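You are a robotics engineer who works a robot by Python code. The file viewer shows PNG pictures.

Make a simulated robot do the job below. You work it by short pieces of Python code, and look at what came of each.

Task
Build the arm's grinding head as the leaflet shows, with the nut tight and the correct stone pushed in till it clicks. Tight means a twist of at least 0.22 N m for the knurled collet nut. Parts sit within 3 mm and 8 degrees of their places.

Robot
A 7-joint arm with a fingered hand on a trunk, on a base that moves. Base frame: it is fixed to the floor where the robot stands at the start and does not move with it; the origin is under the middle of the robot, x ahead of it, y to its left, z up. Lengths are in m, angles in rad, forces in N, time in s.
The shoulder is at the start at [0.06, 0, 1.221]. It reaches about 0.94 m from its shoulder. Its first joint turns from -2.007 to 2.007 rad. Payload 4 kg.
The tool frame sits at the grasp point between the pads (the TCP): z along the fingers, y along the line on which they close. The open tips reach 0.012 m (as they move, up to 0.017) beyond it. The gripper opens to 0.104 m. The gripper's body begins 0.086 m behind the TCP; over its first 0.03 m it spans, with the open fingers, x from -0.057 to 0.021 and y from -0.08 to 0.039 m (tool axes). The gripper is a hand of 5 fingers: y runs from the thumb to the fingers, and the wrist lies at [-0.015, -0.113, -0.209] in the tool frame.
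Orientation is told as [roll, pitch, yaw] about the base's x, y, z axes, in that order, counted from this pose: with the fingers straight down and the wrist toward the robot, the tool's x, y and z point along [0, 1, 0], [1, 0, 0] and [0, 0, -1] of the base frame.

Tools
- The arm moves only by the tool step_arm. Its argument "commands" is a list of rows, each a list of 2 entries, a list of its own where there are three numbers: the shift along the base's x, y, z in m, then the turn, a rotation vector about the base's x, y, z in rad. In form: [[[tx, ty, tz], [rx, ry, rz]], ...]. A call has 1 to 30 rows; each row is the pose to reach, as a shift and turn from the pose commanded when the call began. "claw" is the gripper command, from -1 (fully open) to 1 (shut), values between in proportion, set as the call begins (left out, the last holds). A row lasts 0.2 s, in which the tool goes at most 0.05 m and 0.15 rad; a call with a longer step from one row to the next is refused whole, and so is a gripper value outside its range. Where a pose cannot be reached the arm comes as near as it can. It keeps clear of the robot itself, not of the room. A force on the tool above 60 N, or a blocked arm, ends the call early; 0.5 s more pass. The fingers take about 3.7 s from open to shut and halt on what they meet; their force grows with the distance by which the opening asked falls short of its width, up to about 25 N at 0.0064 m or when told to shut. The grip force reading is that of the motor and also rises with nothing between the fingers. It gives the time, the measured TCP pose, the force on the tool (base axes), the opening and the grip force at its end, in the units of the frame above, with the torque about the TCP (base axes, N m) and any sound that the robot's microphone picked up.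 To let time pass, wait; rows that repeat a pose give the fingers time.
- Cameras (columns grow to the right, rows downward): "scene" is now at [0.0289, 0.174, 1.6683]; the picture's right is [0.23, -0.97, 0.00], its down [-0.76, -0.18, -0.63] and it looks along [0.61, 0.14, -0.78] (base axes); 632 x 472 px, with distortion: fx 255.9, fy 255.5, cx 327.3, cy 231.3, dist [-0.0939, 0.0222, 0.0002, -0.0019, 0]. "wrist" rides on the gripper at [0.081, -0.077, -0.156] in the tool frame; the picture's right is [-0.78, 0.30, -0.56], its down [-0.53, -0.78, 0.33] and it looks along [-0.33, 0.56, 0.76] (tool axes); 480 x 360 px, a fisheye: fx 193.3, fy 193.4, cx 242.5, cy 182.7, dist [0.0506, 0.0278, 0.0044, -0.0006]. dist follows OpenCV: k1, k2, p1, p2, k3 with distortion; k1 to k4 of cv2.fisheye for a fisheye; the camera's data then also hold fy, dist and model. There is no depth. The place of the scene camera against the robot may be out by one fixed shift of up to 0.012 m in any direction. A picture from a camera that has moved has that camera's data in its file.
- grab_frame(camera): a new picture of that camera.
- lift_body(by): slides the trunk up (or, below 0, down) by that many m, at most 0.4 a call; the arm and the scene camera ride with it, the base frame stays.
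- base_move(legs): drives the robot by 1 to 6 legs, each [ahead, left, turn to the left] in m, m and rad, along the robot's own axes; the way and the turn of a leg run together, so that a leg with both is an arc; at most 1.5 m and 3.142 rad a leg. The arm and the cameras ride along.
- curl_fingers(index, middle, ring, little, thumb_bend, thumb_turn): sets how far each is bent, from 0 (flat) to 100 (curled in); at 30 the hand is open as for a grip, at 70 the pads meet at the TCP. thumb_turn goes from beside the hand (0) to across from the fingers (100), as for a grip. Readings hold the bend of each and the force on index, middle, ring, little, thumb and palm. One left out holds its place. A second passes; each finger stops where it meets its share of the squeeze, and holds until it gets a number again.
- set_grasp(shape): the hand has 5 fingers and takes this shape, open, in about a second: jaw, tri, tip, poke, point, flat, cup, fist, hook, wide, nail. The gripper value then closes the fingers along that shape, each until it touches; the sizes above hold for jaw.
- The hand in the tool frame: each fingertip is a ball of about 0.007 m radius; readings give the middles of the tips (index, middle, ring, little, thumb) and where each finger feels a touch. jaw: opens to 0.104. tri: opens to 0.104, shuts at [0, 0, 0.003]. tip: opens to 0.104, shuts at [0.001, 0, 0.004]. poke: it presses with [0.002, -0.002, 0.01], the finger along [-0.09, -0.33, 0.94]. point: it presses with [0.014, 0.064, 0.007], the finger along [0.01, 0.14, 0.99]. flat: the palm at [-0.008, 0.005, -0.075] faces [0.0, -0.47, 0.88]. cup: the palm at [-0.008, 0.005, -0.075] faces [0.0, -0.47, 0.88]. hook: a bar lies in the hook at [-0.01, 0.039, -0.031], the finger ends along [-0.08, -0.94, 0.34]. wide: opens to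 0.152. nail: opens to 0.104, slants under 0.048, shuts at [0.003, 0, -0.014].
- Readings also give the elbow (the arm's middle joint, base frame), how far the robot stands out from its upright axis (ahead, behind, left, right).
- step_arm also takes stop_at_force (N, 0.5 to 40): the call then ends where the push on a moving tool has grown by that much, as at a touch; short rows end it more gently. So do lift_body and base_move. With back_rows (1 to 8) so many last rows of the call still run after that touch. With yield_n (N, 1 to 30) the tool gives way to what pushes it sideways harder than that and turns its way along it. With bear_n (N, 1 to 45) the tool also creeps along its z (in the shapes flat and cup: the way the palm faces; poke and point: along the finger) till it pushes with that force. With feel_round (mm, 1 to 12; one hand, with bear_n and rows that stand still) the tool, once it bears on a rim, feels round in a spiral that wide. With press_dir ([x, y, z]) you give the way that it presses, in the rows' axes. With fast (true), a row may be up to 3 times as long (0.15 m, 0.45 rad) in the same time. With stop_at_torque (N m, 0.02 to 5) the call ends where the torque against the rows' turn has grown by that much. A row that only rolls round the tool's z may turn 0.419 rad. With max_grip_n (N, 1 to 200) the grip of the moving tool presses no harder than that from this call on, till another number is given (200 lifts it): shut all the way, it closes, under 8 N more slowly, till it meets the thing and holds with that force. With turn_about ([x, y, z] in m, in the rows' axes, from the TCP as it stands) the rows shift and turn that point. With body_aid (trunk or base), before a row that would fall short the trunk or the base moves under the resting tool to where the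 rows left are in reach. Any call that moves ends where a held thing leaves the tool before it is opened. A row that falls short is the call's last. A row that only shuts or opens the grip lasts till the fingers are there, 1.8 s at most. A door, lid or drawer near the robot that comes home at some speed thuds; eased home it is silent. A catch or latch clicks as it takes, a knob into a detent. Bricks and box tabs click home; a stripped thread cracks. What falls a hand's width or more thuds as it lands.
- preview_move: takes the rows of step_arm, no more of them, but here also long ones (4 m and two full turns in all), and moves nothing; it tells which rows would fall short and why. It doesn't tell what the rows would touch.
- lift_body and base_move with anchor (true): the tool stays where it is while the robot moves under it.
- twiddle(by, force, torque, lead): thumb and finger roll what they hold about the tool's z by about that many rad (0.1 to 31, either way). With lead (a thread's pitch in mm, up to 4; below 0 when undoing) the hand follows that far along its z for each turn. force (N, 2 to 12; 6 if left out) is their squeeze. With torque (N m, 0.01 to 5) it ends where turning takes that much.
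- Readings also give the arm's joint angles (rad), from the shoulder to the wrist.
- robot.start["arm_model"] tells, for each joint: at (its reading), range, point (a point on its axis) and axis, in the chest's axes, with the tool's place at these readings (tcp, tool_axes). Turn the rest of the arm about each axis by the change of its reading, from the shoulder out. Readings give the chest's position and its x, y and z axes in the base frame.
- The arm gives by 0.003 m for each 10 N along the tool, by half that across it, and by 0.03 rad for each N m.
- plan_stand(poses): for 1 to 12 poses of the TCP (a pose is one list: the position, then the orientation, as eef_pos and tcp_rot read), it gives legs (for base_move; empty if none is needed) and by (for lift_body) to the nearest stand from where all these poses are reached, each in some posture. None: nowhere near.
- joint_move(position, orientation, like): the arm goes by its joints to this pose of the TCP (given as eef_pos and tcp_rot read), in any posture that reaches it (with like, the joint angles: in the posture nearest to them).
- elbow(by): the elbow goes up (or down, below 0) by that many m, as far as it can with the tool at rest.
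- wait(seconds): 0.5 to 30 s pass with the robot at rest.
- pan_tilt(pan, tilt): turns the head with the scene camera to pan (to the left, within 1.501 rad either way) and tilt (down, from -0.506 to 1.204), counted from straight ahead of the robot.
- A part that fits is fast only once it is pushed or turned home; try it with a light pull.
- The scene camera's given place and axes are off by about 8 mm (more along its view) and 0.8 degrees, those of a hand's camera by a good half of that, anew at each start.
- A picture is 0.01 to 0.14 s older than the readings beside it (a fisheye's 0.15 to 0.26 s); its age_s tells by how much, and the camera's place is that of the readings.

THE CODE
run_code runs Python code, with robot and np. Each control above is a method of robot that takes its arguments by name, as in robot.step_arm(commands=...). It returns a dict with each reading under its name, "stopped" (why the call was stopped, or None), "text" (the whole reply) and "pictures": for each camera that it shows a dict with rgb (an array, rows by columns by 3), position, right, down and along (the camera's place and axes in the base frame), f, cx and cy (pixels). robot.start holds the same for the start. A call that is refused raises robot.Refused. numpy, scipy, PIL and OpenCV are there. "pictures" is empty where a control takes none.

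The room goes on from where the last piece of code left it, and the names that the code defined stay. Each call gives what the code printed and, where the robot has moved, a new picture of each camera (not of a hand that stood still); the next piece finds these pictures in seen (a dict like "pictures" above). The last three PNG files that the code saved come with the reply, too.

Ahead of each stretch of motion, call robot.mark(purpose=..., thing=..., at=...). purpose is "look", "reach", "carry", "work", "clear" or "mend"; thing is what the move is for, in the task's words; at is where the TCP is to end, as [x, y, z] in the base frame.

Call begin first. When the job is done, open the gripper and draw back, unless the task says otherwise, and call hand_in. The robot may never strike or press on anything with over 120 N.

Request:
begin()

```text
The code runs in /workdir/runs/start0.
clock: 0.0
eef_pos: [0.4642, -0.1234, 1.2125]
tcp_rot: [0.001, 0.001, 0.0]
wrist_force: [-0.2, 0.3, -0.6]
wrist_torque: [0.02, -0.02, 0.01]
finger_gap: 0.1038
grasp_force: 0.1
shape: jaw
bend: [30.0, 30.0, 30.0, 30.0, 30.0, 97.0]
finger forces: [0.0, 0.0, 0.1, 0.1, 0.0, 0.1]
fingertips: [[0.0061, 0.0578, 0.0032], [-0.0112, 0.0592, 0.0036], [-0.0275, 0.0582, 0.0001], [-0.0433, 0.057, -0.0189], [-0.0006, -0.0587, 0.0015]]
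joint angles: [0.553, 0.012, 0.108, 1.998, 0.483, 0.588, -0.777]
elbow: [0.0625, -0.001, 1.5705]
trunk travel left (down, up): [-0.801, 0.189]
robot x, y, heading: [-0.0017, -0.0016, -0.001]
stands out: [0.54, 0.276, 0.276, 0.276]
chest position: [0.0007, 0.0006, 1.2206]
chest axes: [[1.0, 0.0, -0.0007], [0.0, 1.0, -0.0003], [0.0007, 0.0003, 1.0]]
head pan, tilt: [0.23, 0.892]
at 0 s; pictures: scene, wrist
```

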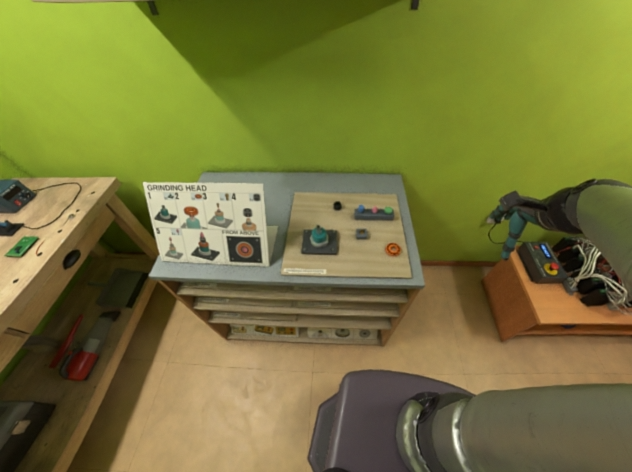

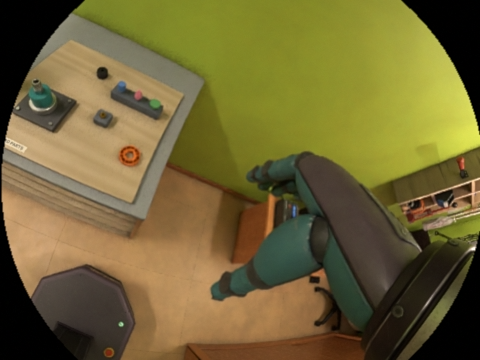

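```python
import numpy as np, cv2
from PIL import Image
print(robot.start.keys())
for k,v in robot.start.items():
    if k not in('pictures','text'): print(k,v)
for c,p in robot.start['pictures'].items():
    print(c,{k:v for k,v in p.items() if k!='rgb'})
def crop(p,x0,y0,x1,y1,s,name):
    im=Image.fromarray(p['rgb'] if isinstance(p,dict) else p).crop((x0,y0,x1,y1)); im=im.resize((int((x1-x0)*s),int((y1-y0)*s)),Image.BICUBIC); im.save(name)
P=robot.start['pictures']
crop(P['scene'],135,170,285,280,7,'a.png')
crop(P['scene'],275,180,425,290,7,'b.png')
crop(P['wrist'],0,30,210,230,5,'c.png')
```

```text
dict_keys(['stopped', 'text', 'clock', 'eef_pos', 'tcp_rot', 'wrist_force', 'wrist_torque', 'finger_gap', 'grasp_force', 'shape', 'bend', 'finger forces', 'fingertips', 'joint angles', 'elbow', 'trunk travel left (down, up)', 'robot x, y, heading', 'stands out', 'chest position', 'chest axes', 'head pan, tilt', 'pictures', 'arm_model'])
stopped None
clock 0.0
eef_pos [0.4642, -0.1234, 1.2125]
tcp_rot [0.001, 0.001, 0.0]
wrist_force [-0.2, 0.3, -0.6]
wrist_torque [0.02, -0.02, 0.01]
finger_gap 0.1038
grasp_force 0.1
shape jaw
bend [30.0, 30.0, 30.0, 30.0, 30.0, 97.0]
finger forces [0.0, 0.0, 0.1, 0.1, 0.0, 0.1]
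fingertips [[0.0061, 0.0578, 0.0032], [-0.0112, 0.0592, 0.0036], [-0.0275, 0.0582, 0.0001], [-0.0433, 0.057, -0.0189], [-0.0006, -0.0587, 0.0015]]
joint angles [0.553, 0.012, 0.108, 1.998, 0.483, 0.588, -0.777]
elbow [0.0625, -0.001, 1.5705]
trunk travel left (down, up) [-0.801, 0.189]
robot x, y, heading [-0.0017, -0.0016, -0.001]
stands out [0.54, 0.276, 0.276, 0.276]
chest position [0.0007, 0.0006, 1.2206]
chest axes [[1.0, 0.0, -0.0007], [0.0, 1.0, -0.0003], [0.0007, 0.0003, 1.0]]
head pan, tilt [0.23, 0.892]
arm_model {'at': [0.55362, 0.01292, 0.10856, 1.99823, 0.48346, 0.58818, -0.77632], 'range': [[-1.95477, 1.95477], [-0.31416, 2.70526], [-2.56563, 2.56563], [0.03491, 2.6529], [-2.86234, 2.86234], [-2.00713, 2.00713], [-3.00197, 3.00197]], 'point': [[0.0592, -0.0004, -0.0998], [0.0591, -0.0004, 0.0002], [0.0602, -0.0012, 0.1051], [0.0627, -0.0029, 0.3501], [0.1542, -0.0465, 0.3024], [0.3487, -0.139, 0.2011], [0.3908, -0.139, 0.1452]], 'axis': [[0.0007, 0.0003, -1.0], [0.5258, 0.8506, 0.0007], [0.0103, -0.0071, 0.9999], [0.4306, 0.9025, 0.002], [0.817, -0.3888, -0.4258], [0.5595, 0.7131, 0.4224], [0.6024, 0.0002, -0.7982]], 'slides': [False, False, False, False, False, False, False], 'tcp': [0.4623, -0.124, -0.008], 'tool_axes': [[0.0003, 1.0, 0.0004], [1.0, -0.0003, 0.0007], [0.0007, 0.0004, -1.0]]}
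scene {'position': array([0.0289, 0.174 , 1.6683]), 'right': array([ 2.289e-01, -9.734e-01,  2.000e-04]), 'down': array([-0.7584, -0.1785, -0.6268]), 'along': array([ 0.6102,  0.1434, -0.7792]), 'f': 255.9, 'cx': 327.3, 'cy': 231.3, 'fy': 255.5, 'dist': array([-0.0939,  0.0222,  0.0002, -0.0019,  0.    ]), 'model': 'radial', 'age_s': 0.02}
wrist {'position': array([ 0.3858, -0.0433,  1.3674]), 'right': array([ 0.2948, -0.7769,  0.5563]), 'down': array([-0.7777, -0.5333, -0.3327]), 'along': array([ 0.5551, -0.3346, -0.7615]), 'f': 193.3, 'cx': 242.5, 'cy': 182.7, 'fy': 193.4, 'dist': array([ 0.0506,  0.0278,  0.0044, -0.0006]), 'model': 'fisheye', 'age_s': 0.178}
at 0 s; pictures: a.png, b.png, c.png
```

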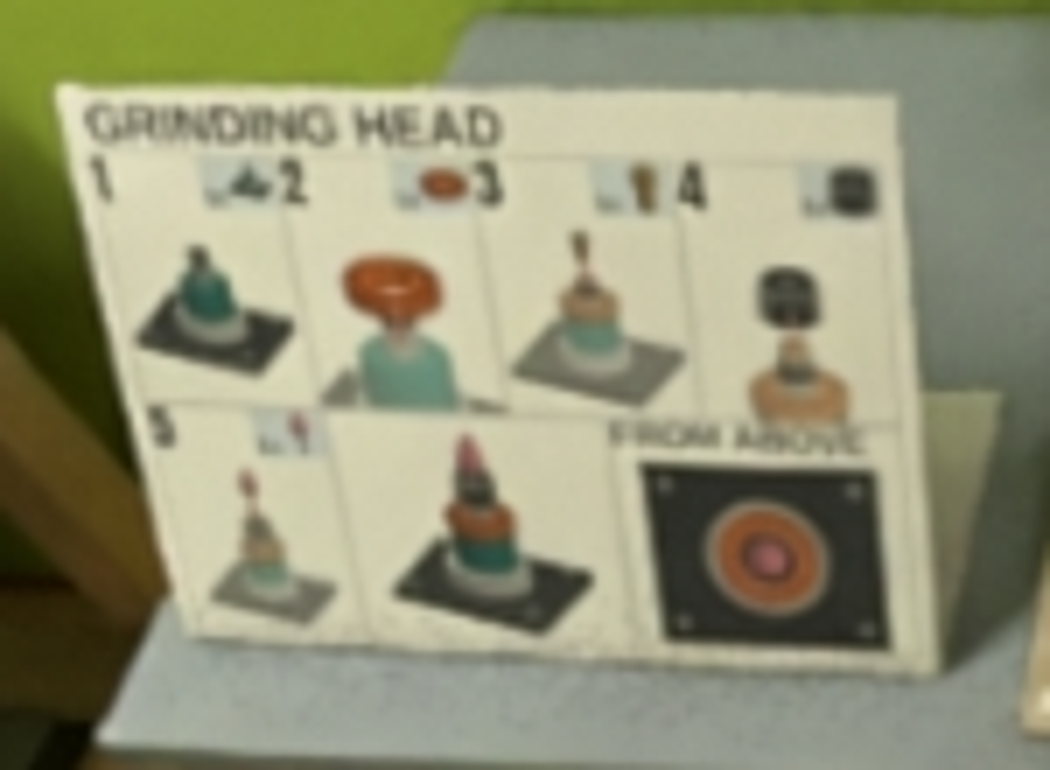

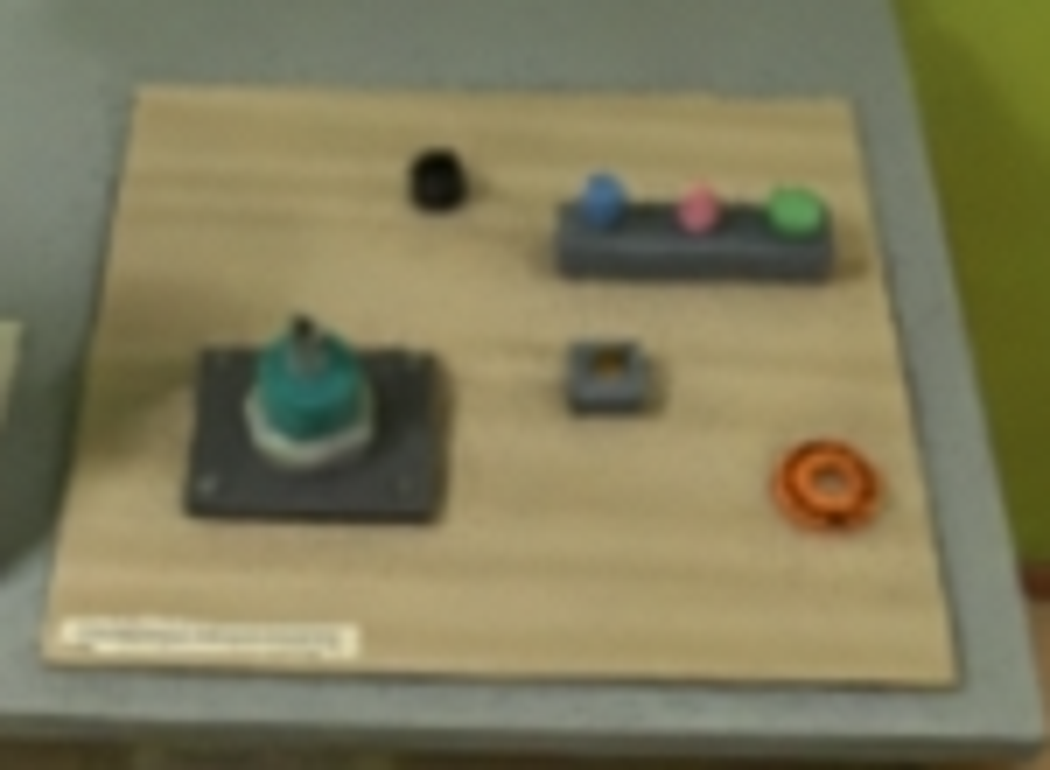

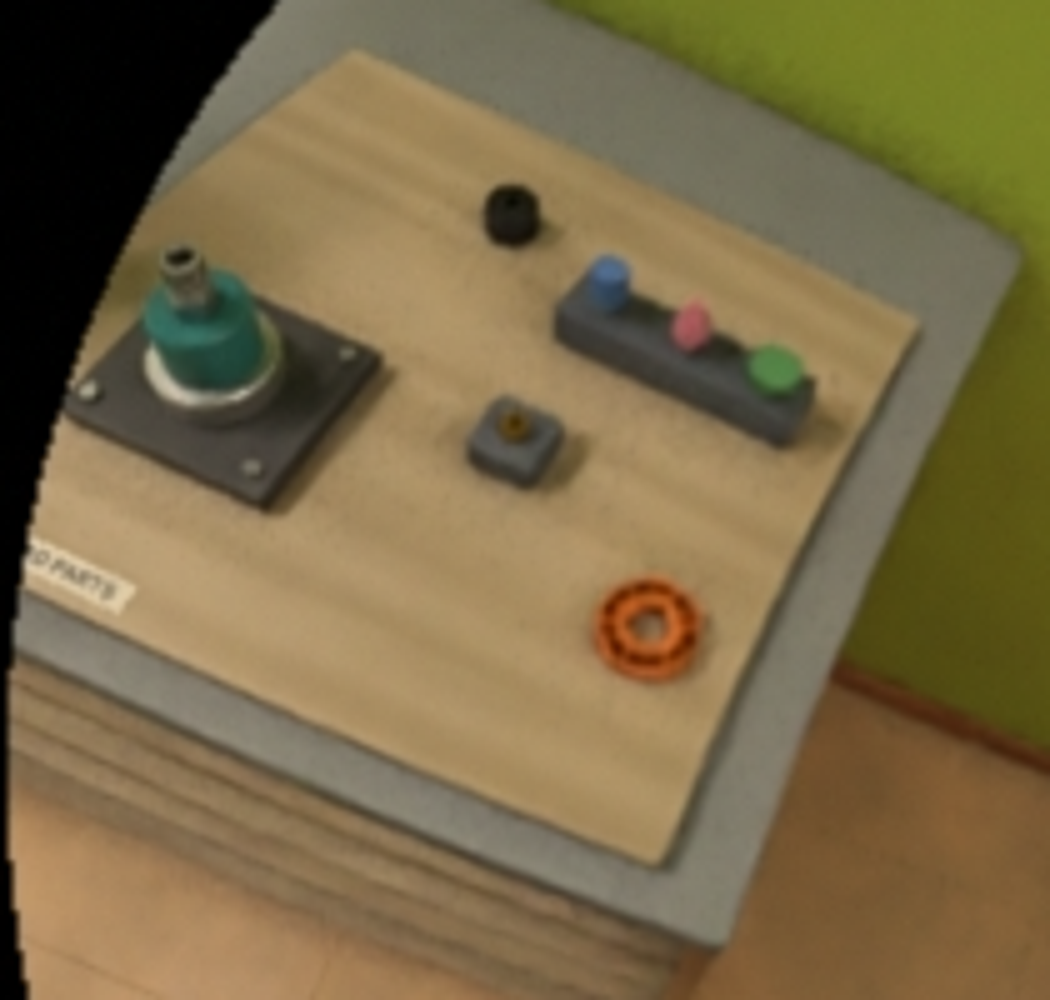

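```python
from scipy.spatial.transform import Rotation as Rot
def K(p): return np.array([[p['f'],0,p['cx']],[0,p.get('fy',p['f']),p['cy']],[0,0,1.]])
def Rc(p):
    R=np.array([p['right'],p['down'],p['along']]).T
    u,s,vt=np.linalg.svd(R); return u@vt
def ray(p,u,v):
    pt=np.array([[[u,v]]],float)
    if p['model']=='fisheye': n=cv2.fisheye.undistortPoints(pt,K(p),np.array(p['dist'],float))[0,0]
    else: n=cv2.undistortPointsIter(pt,K(p),np.array(p['dist'],float),None,None,(3,100,1e-9))[0,0]
    d=Rc(p)@np.array([n[0],n[1],1]); return np.array(p['position']),d/np.linalg.norm(d)
def proj(p,X):
    X=np.atleast_2d(np.array(X,float)); c=(X-p['position'])@Rc(p)
    if p['model']=='fisheye': o=cv2.fisheye.projectPoints(c.reshape(-1,1,3),np.zeros(3),np.zeros(3),K(p),np.array(p['dist'],float))[0]
    else: o=cv2.projectPoints(c.reshape(-1,1,3),np.zeros(3),np.zeros(3),K(p),np.array(p['dist'],float))[0]
    return o.reshape(-1,2)
def tri(obs):
    A=np.zeros((3,3));b=np.zeros(3);rs=[]
    for p,u,v in obs:
        o,d=ray(p,u,v);M=np.eye(3)-np.outer(d,d);A+=M;b+=M@o;rs.append((o,M))
    X=np.linalg.solve(A,b); return X,[round(float(np.linalg.norm(M@(X-o))),4) for o,M in rs]
def onz(p,u,v,z):
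    o,d=ray(p,u,v); return o+d*(z-o[2])/d[2]
S0,W0=P['scene'],P['wrist']
def sb(x,y): return (S0,275+x/7-.5,180+y/7-.5)
def wc(x,y): return (W0,x/5-.5,30+y/5-.5)
np.set_printoptions(precision=4,suppress=True)
for n,a,b in [('spindle top',(302,326),(180,257)),('nut',(437,180),(512,214)),('blue',(603,198),(609,283)),('pink',(699,208),(692,326)),('green',(796,208),(775,369)),('collet',(608,358),(514,424)),('ring',(827,484),(648,627)),('board FR',(959,684),(661,864)),('board BR',(850,99),(918,320)),('board BL',(137,88),(353,49)),('screw',(208,485),(89,390)),('screw',(406,488),(251,467)),('screw',(412,360),(346,352))]:
    print(n,*tri([sb(*a),wc(*b)]))
fr=[robot.grab_frame(camera='scene') for i in range(8)]
print(fr[0].keys(), fr[-1].get('clock'))
av=np.mean([f['pictures']['scene']['rgb'].astype(float) for f in fr],0)
print(np.std([f['pictures']['scene']['rgb'].astype(float) for f in fr],0).mean())
crop(av.astype(np.uint8),135,170,285,280,7,'a.png')
```

```text
spindle top [0.575  0.3365 0.9875] [0.0017, 0.0017]
nut [0.7627 0.3055 0.9115] [0.0024, 0.0024]
blue [0.7328 0.2056 0.948 ] [0.0039, 0.0039]
pink [0.7392 0.1525 0.9481] [0.0027, 0.0027]
green [0.7443 0.0998 0.9538] [0.0041, 0.0041]
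collet [0.6366 0.1864 0.9299] [0.0022, 0.0022]
ring [0.5902 0.0648 0.9197] [0.0008, 0.0008]
board FR [ 0.4962 -0.0064  0.91  ] [0.0023, 0.0023]
board BR [0.8834 0.071  0.9158] [0.0047, 0.0047]
board BL [0.8185 0.5114 0.8925] [0.002, 0.002]
screw [0.5247 0.376  0.9104] [0.0002, 0.0002]
screw [0.542  0.2753 0.9153] [0.0006, 0.0006]
screw [0.6204 0.2893 0.9192] [0.0018, 0.0018]
dict_keys(['stopped', 'text', 'taken', 'pictures']) None
0.788498443615825
at 0 s; pictures: a.png
```

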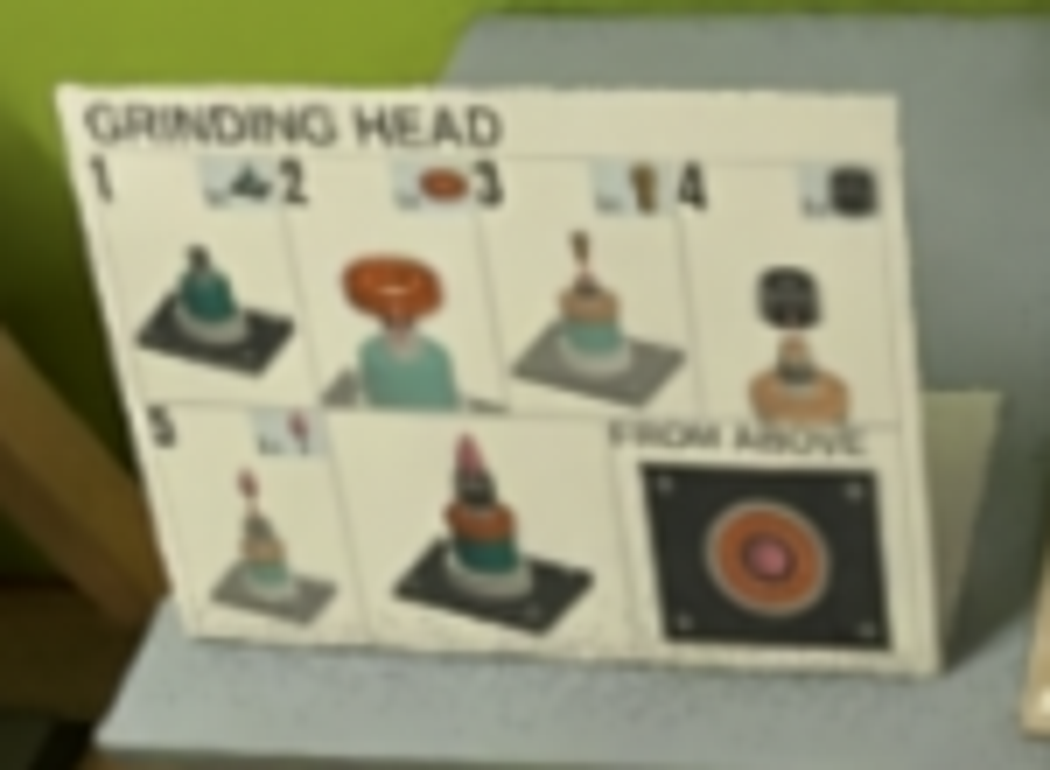

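```python
R0=np.array([[0,1,0],[1,0,0],[0,0,-1.]]).T
def Rtool(rpy): return Rot.from_euler('xyz',rpy).as_matrix()@R0
poses=[[0.59,0.065,0.925,0,0,0.4],[0.575,0.337,0.97,0,0,0.4],[0.575,0.337,1.08,0,0,0.4],[0.637,0.186,0.93,0,0,0.4],[0.763,0.305,0.92,0,0,0.4],[0.763,0.305,1.03,0,0,0.4],[0.739,0.152,0.95,0,0,0.3]]
print(robot.plan_stand(poses=poses)['text'])
p0=np.array(robot.start['eef_pos'])
print(robot.preview_move(commands=[[list(np.array(p[:3])-p0),p[3:]] for p in poses])['text'])
crop(av.astype(np.uint8),172,188,212,232,22,'a.png')
crop(av.astype(np.uint8),180,226,270,270,12,'b.png')
crop(S0,378,236,410,264,25,'c.png')
```

```text
legs: [[0.075, 0.075, 0.0]]
by: 0.0
every row is in reach
fingertips at the last pose, as now bent (base frame): [[0.792, 0.175, 0.947], [0.798, 0.159, 0.946], [0.803, 0.143, 0.95], [0.805, 0.128, 0.969], [0.682, 0.134, 0.948]]
at 0 s; pictures: scene, wrist, a.png, b.png, c.png
```

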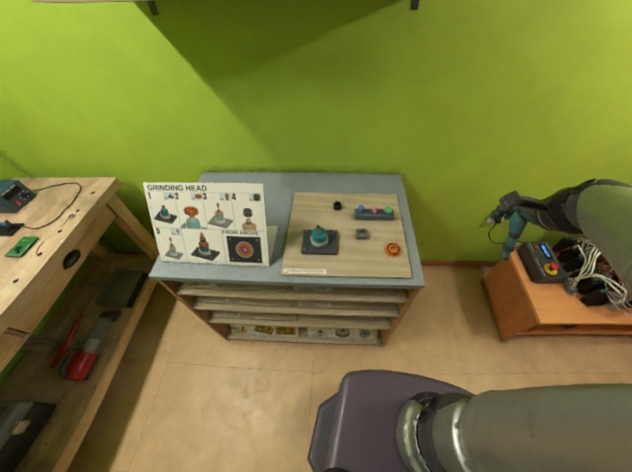

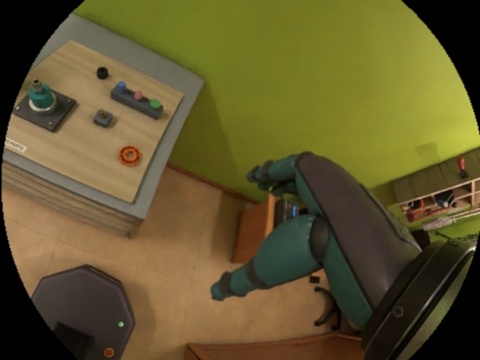

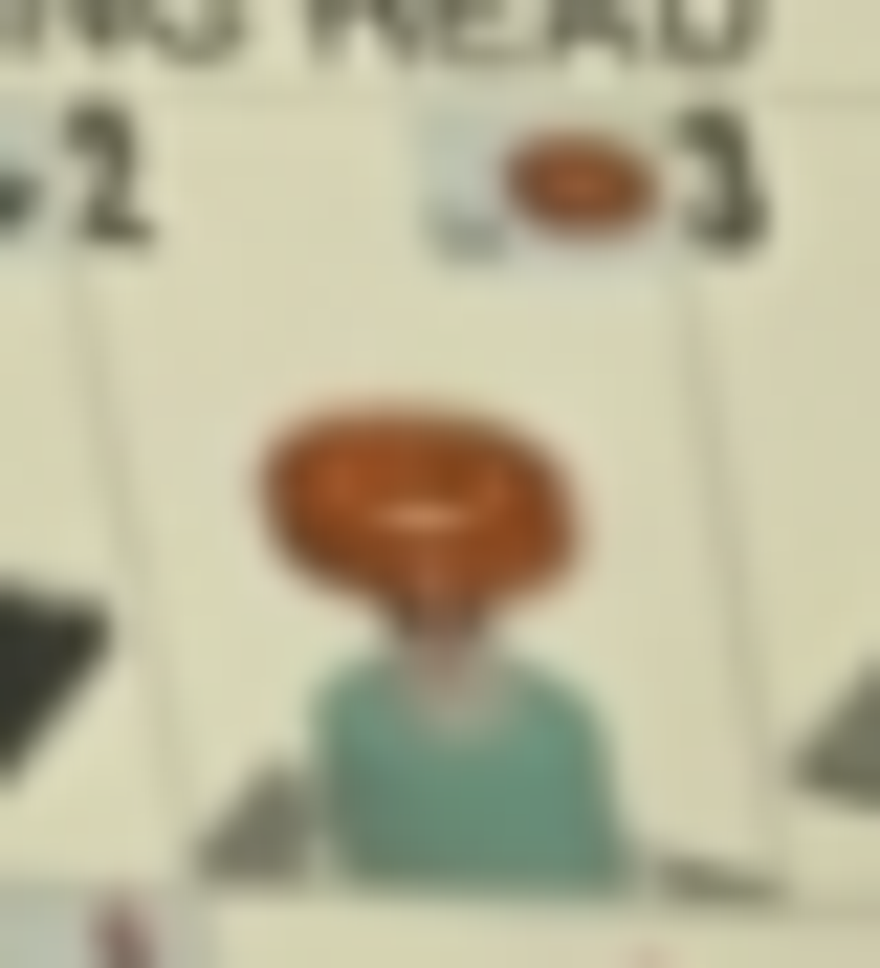

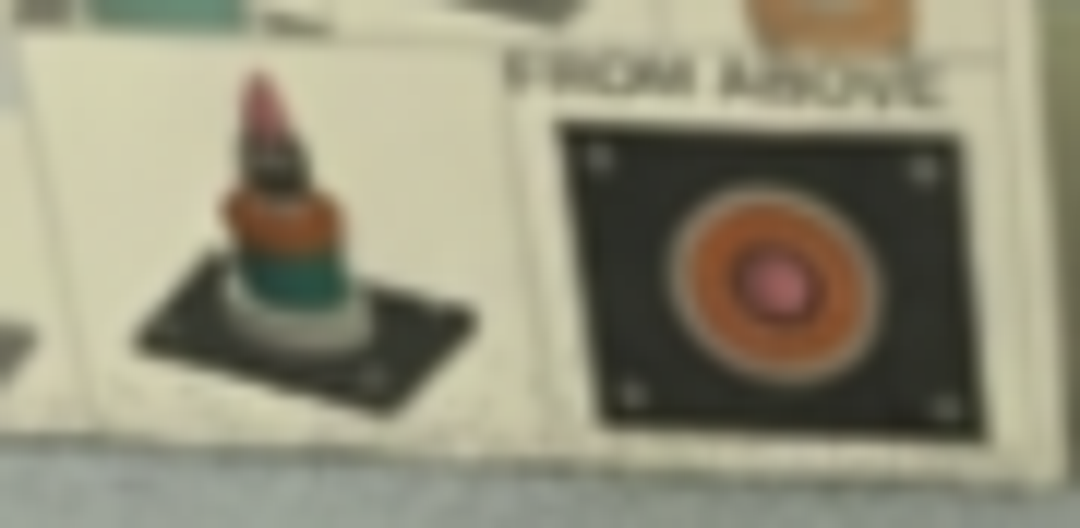

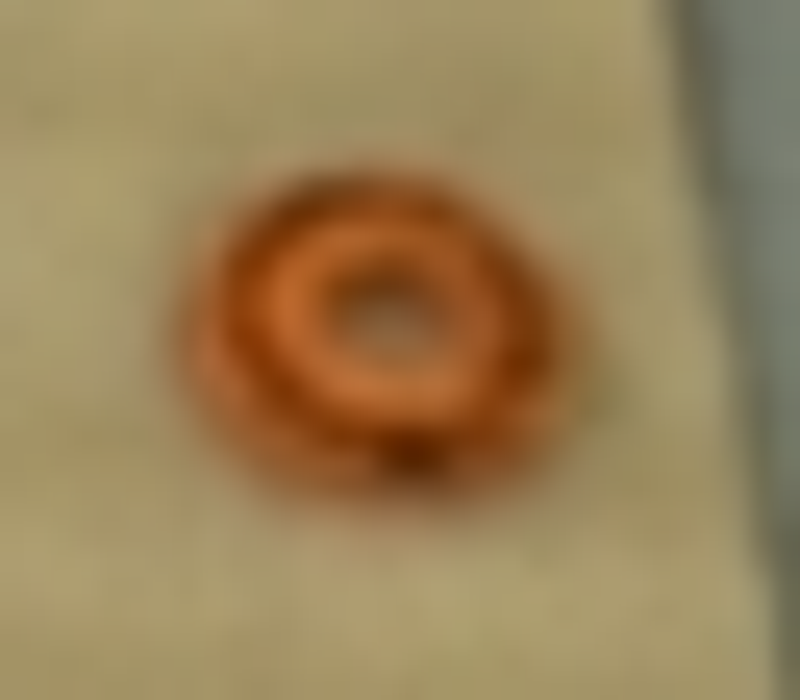

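```python
import pickle
ST={'r':robot.start}
LOG=[]
def show(r,keys=('clock','eef_pos','tcp_rot','wrist_force','wrist_torque','finger_gap','grasp_force','finger forces','fingertips')):
    print(r['text'])
def upd(r): ST['r']=r; return r
def snap(name,n=4):
    out={}
    for c in('wrist','scene'):
        fs=[robot.grab_frame(camera=c)['pictures'][c] for i in range(n+1)][1:]
        p=dict(fs[-1]); p['rgb']=np.round(np.mean([f['rgb'].astype(float) for f in fs],0)).astype(np.uint8); out[c]=p
    out['r']={k:v for k,v in ST['r'].items() if k!='pictures'}
    V[name]=out; pickle.dump(V,open('V.pkl','wb')); return out
V={}
snap('v0')
def path_rows(pts,rpy=None,v=0.035,w=0.12,frm=None,minrows=2):
    r=ST['r']; p0=np.array(r['eef_pos'] if frm is None else frm[0]); Ra=Rtool(r['tcp_rot'] if frm is None else frm[1])
    rv=np.zeros(3) if rpy is None else Rot.from_matrix(Rtool(rpy)@Ra.T).as_rotvec()
    Q=np.array([p0]+[np.array(p,float) for p in pts])
    if len(Q)>2:
        for it in range(3):
            N=[Q[0]]
            for i in range(1,len(Q)-1):
                a,b,c=Q[i-1],Q[i],Q[i+1]; d=min(0.25*np.linalg.norm(a-b),0.25*np.linalg.norm(c-b))
                N+= [b+(a-b)/np.linalg.norm(a-b)*d, b+(c-b)/np.linalg.norm(c-b)*d]
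            Q=np.array(N+[Q[-1]])
    s=np.r_[0,np.cumsum(np.linalg.norm(np.diff(Q,axis=0),axis=1))]; L=s[-1]
    n=int(min(30,max(minrows,np.ceil(max(L/v,np.linalg.norm(rv)/w)*1.35))))
    t=np.arange(1,n+1)/n; e=0.35*t+0.65*(3*t**2-2*t**3)
    return [[[float(np.interp(x*L,s,Q[:,k])-p0[k]) for k in range(3)],[float(y) for y in rv*x]] for x in e]
CMD=[np.array(robot.start['eef_pos']),np.array([0,0,0.])]
def go(pts,rpy=None,v=0.035,minrows=2,**kw):
    if np.ndim(pts)==1: pts=[pts]
    rows=path_rows(pts,rpy,v,frm=CMD,minrows=minrows)
    r=upd(robot.step_arm(commands=rows,**kw))
    if r['stopped'] is None and 'bear_n' not in kw:
        CMD[0]=np.array(pts[-1],float)
        if rpy is not None: CMD[1]=np.array(rpy,float)
    else: CMD[0]=np.array(r['eef_pos'])
    return r
robot.mark(purpose='reach',thing='orange fan ring',at=[0.59,0.065,0.93])
r=upd(robot.set_grasp(shape='tri')); print(r['fingertips'],r['bend'])
r=go([0.555,0.02,1.07],[0,0,0.35]); show(r)
s=snap('v1'); crop(s['wrist'],0,0,480,360,2.5,'a.png')
```

```text
[[0.0082, 0.0581, 0.0036], [-0.0091, 0.059, 0.0039], [-0.0254, -0.0066, -0.0507], [-0.0367, -0.0098, -0.0551], [-0.0006, -0.0587, 0.0015]] [31.0, 30.0, 92.0, 92.0, 30.0, 97.0]
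clock: 4.0
eef_pos: [0.5535, 0.0183, 1.0704]
tcp_rot: [-0.003, 0.004, 0.347]
wrist_force: [0.1, 0.1, -1.4]
wrist_torque: [-0.04, -0.03, -0.02]
finger_gap: 0.1024
grasp_force: 0.1
shape: tri
bend: [31.0, 30.0, 95.0, 96.0, 30.0, 97.0]
finger forces: [0.0, 0.0, 0.1, 0.0, 0.0, 0.1]
fingertips: [[0.0082, 0.0581, 0.0036], [-0.0091, 0.059, 0.0039], [-0.0239, -0.0076, -0.055], [-0.0352, -0.008, -0.0614], [0.0001, -0.0599, 0.0024]]
joint angles: [0.367, 0.476, 0.34, 1.936, 0.588, 0.201, -1.002]
elbow: [0.2125, -0.0552, 1.5325]
joints allow a turn about the tool's z of: [3.665, -3.142]
trunk travel left (down, up): [-0.801, 0.189]
robot x, y, heading: [-0.0017, -0.0016, -0.001]
stands out: [0.632, 0.276, 0.276, 0.276]
chest position: [0.0009, -0.0005, 1.2209]
chest axes: [[1.0, 0.0, -0.0014], [0.0, 1.0, -0.0004], [0.0014, 0.0004, 1.0]]
head pan, tilt: [0.23, 0.892]
at 4 s; pictures: scene, wrist, a.png
```

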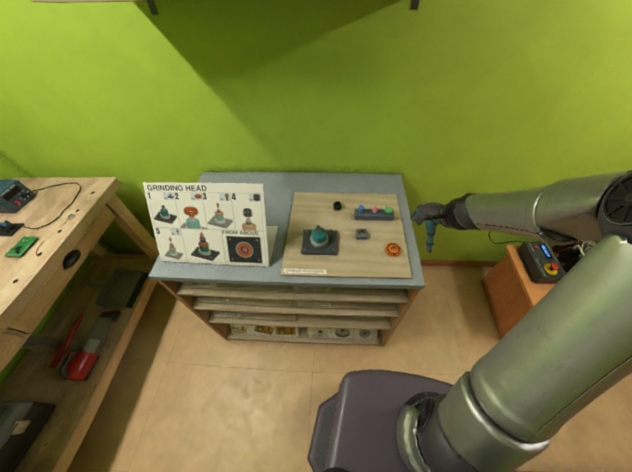

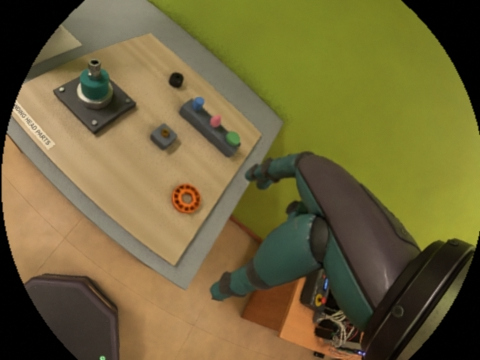

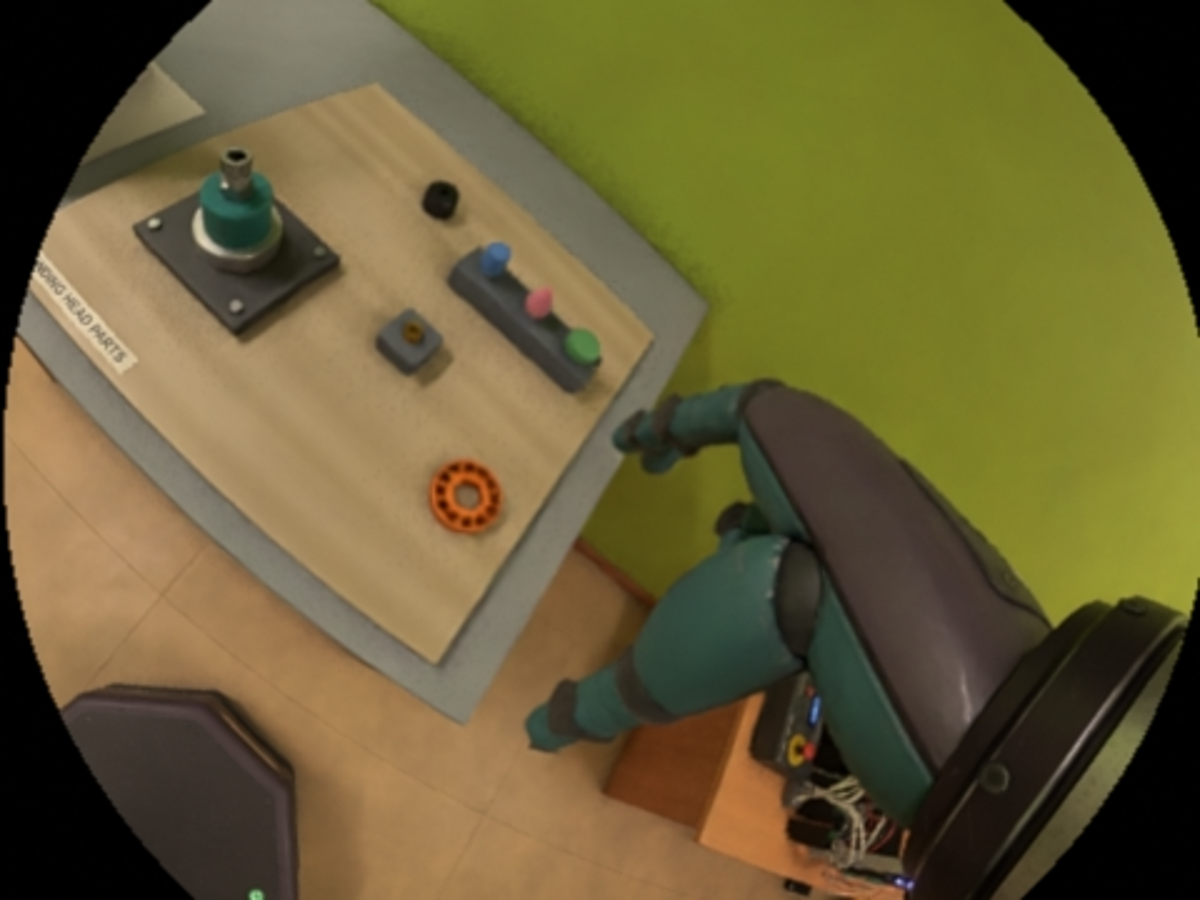

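```python
W1=V['v1']['wrist']
print(tri([wc(648,627),(W1,466/2.5-.5,496/2.5-.5)]))
r=go([0.588,0.063,0.975],[0,0,0.35],claw=-0.6); show(r)
s=snap('v2'); crop(s['wrist'],160,140,340,320,6,'a.png'); crop(s['wrist'],40,0,280,180,5,'b.png'); crop(W1,40,30,280,230,5,'c.png')
```

```text
(array([0.596 , 0.0677, 0.9055]), [0.0002, 0.0002])
clock: 5.6
eef_pos: [0.5877, 0.0635, 0.9741]
tcp_rot: [-0.003, 0.004, 0.347]
wrist_force: [0.2, 0.1, 1.4]
wrist_torque: [0.01, -0.02, 0.01]
finger_gap: 0.0855
grasp_force: 0.0
shape: tri
bend: [38.0, 38.0, 95.0, 96.0, 37.0, 98.0]
finger forces: [0.0, 0.0, 0.0, 0.0, 0.1, 0.1]
fingertips: [[0.0089, 0.0475, 0.0043], [-0.0087, 0.0484, 0.0043], [-0.0239, -0.0076, -0.055], [-0.0363, -0.0087, -0.0613], [-0.0002, -0.0494, 0.0025]]
joint angles: [0.284, 0.78, 0.391, 1.834, 0.567, -0.038, -1.005]
elbow: [0.2964, -0.0682, 1.4695]
joints allow a turn about the tool's z of: [0.524, -3.142]
trunk travel left (down, up): [-0.801, 0.189]
robot x, y, heading: [-0.0017, -0.0016, -0.001]
stands out: [0.662, 0.276, 0.276, 0.276]
chest position: [0.0013, -0.0004, 1.2209]
chest axes: [[1.0, 0.0, -0.0017], [0.0, 1.0, -0.0005], [0.0017, 0.0005, 1.0]]
head pan, tilt: [0.23, 0.892]
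at 6 s; pictures: scene, wrist, a.png, b.png, c.png
```

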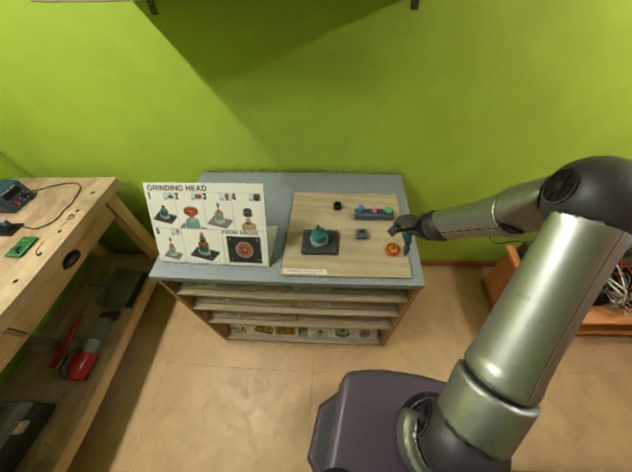

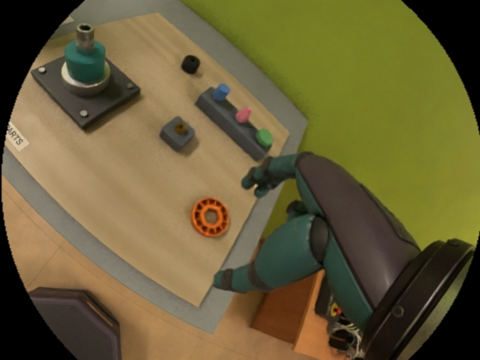

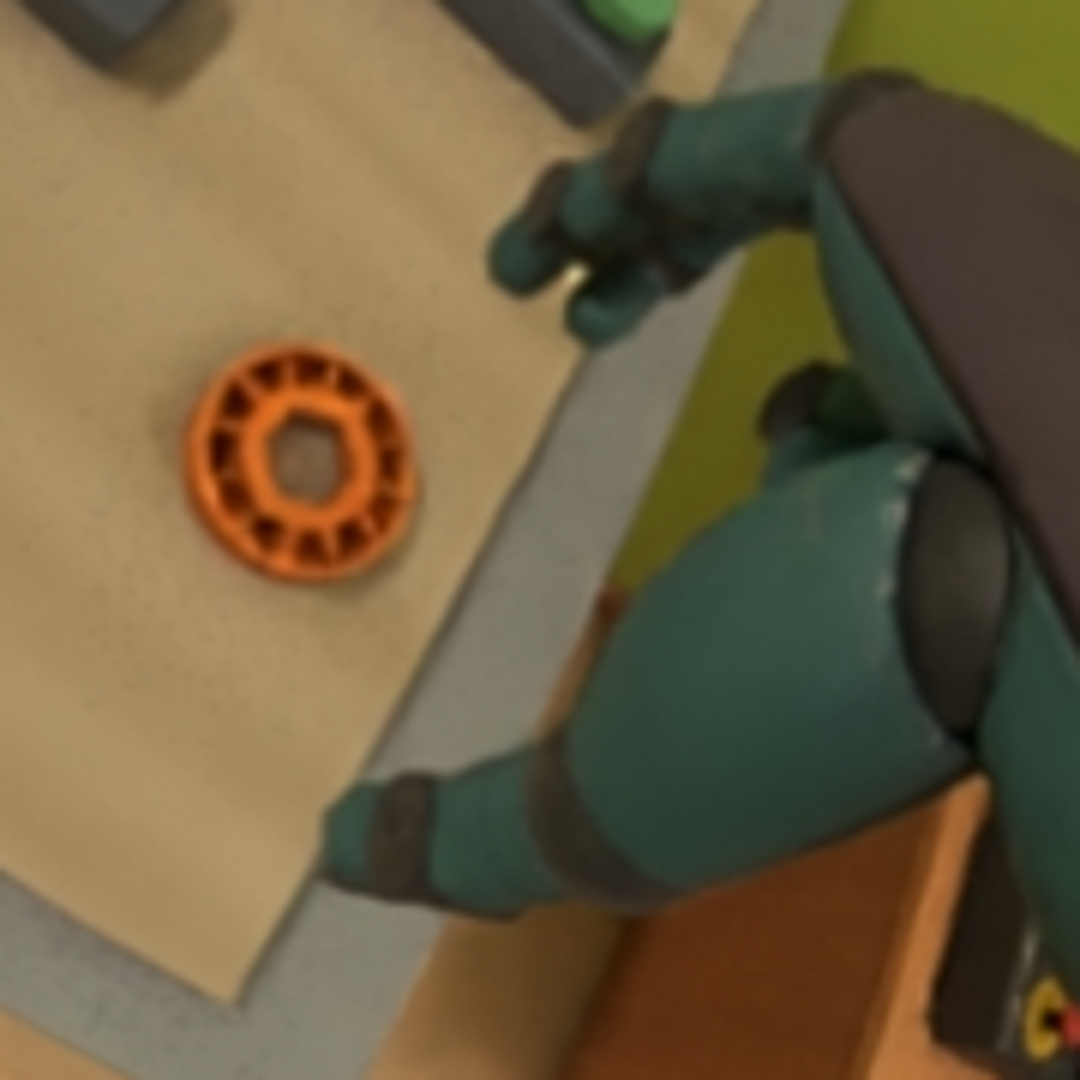

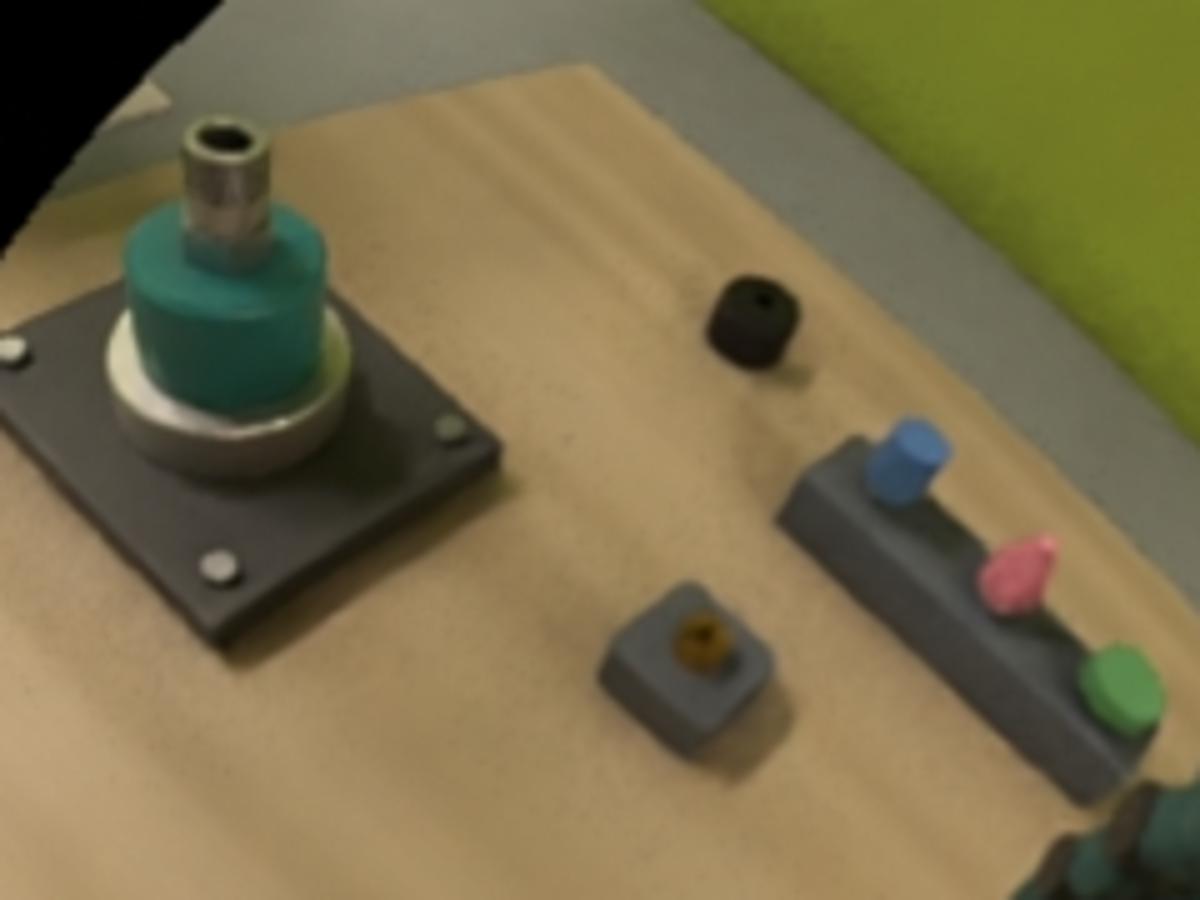

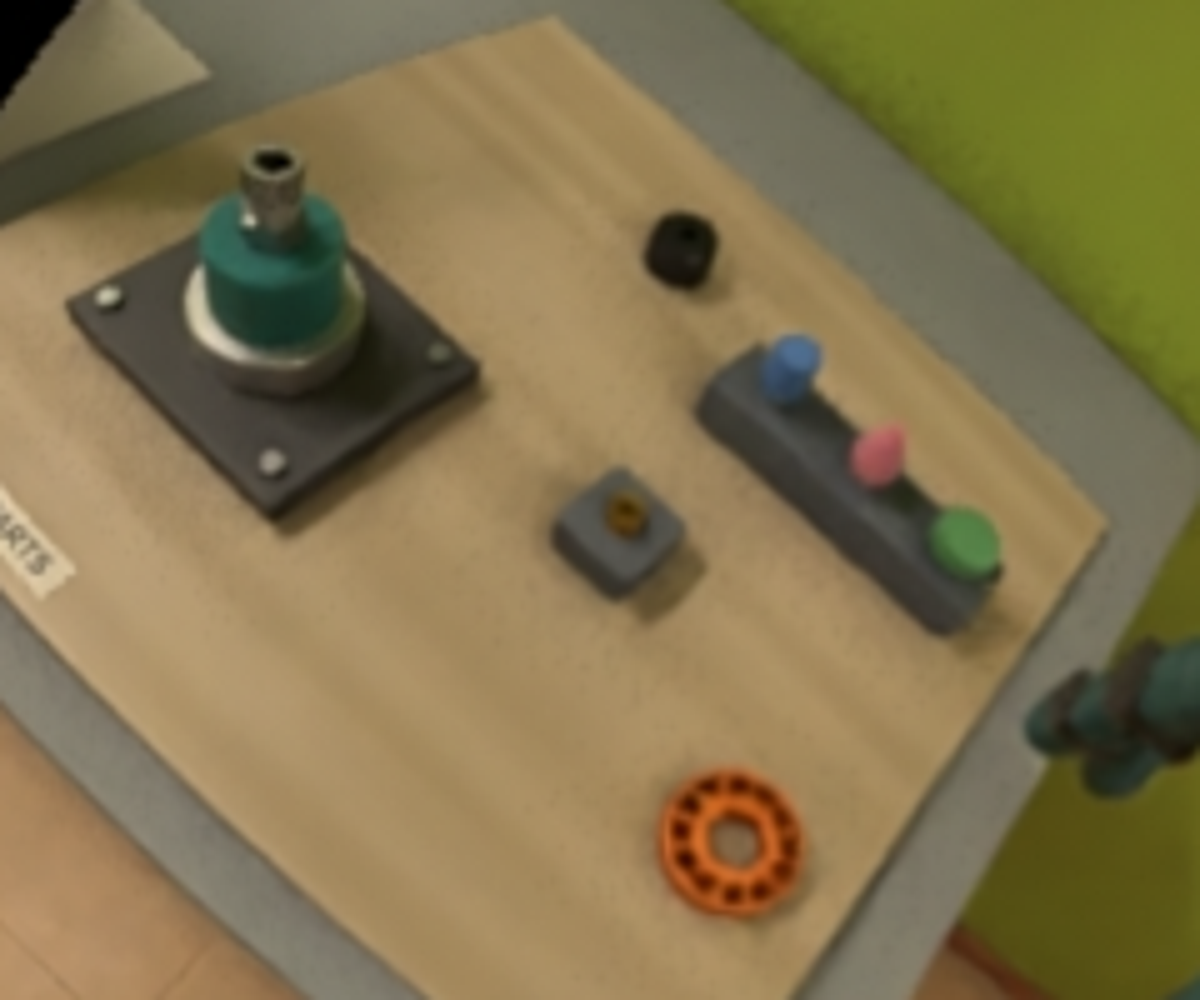

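```python
from PIL import ImageDraw
W2=V['v2']['wrist']; W0=V['v0']['wrist']
def zoom(p,cx,cy,h,s,name=None,curves=(),pts=(),gam=1.0):
    x0,y0=int(round(cx-h)),int(round(cy-h))
    a=p['rgb']; 
    if gam!=1: a=(255*(a/255.)**gam).astype(np.uint8)
    im=Image.fromarray(a).crop((x0,y0,x0+2*h,y0+2*h)).resize((2*h*s,2*h*s),Image.LANCZOS); d=ImageDraw.Draw(im)
    T=lambda q:((q[0]+.5-x0)*s,(q[1]+.5-y0)*s)
    st=5 if s>=9 else 10
    for u in range((x0//st+1)*st,x0+2*h,st): x=T((u,0))[0]; d.line([(x,0),(x,8)],fill='white'); d.text((x-8,9),str(u),fill='white')
    for v in range((y0//st+1)*st,y0+2*h,st): y=T((0,v))[1]; d.line([(0,y),(8,y)],fill='white'); d.text((10,y-5),str(v),fill='white')
    for C,col in curves: d.line([T(q) for q in proj(p,C)],fill=col,width=1)
    for X,col in pts:
        x,y=T(proj(p,X)[0]); d.line([(x-6,y),(x+6,y)],fill=col); d.line([(x,y-6),(x,y+6)],fill=col)
    if name: im.save(name); print(name,'origin',x0,y0,'scale',s)
    return im
zoom(W2,210,217,25,20,'a.png'); zoom(W2,85,48,30,18,'b.png',gam=0.8); zoom(W1,94,76,25,20,'c.png',gam=0.8)
```

```text
a.png origin 185 192 scale 20
b.png origin 55 18 scale 18
c.png origin 69 51 scale 20
at 6 s; pictures: a.png, b.png, c.png
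```

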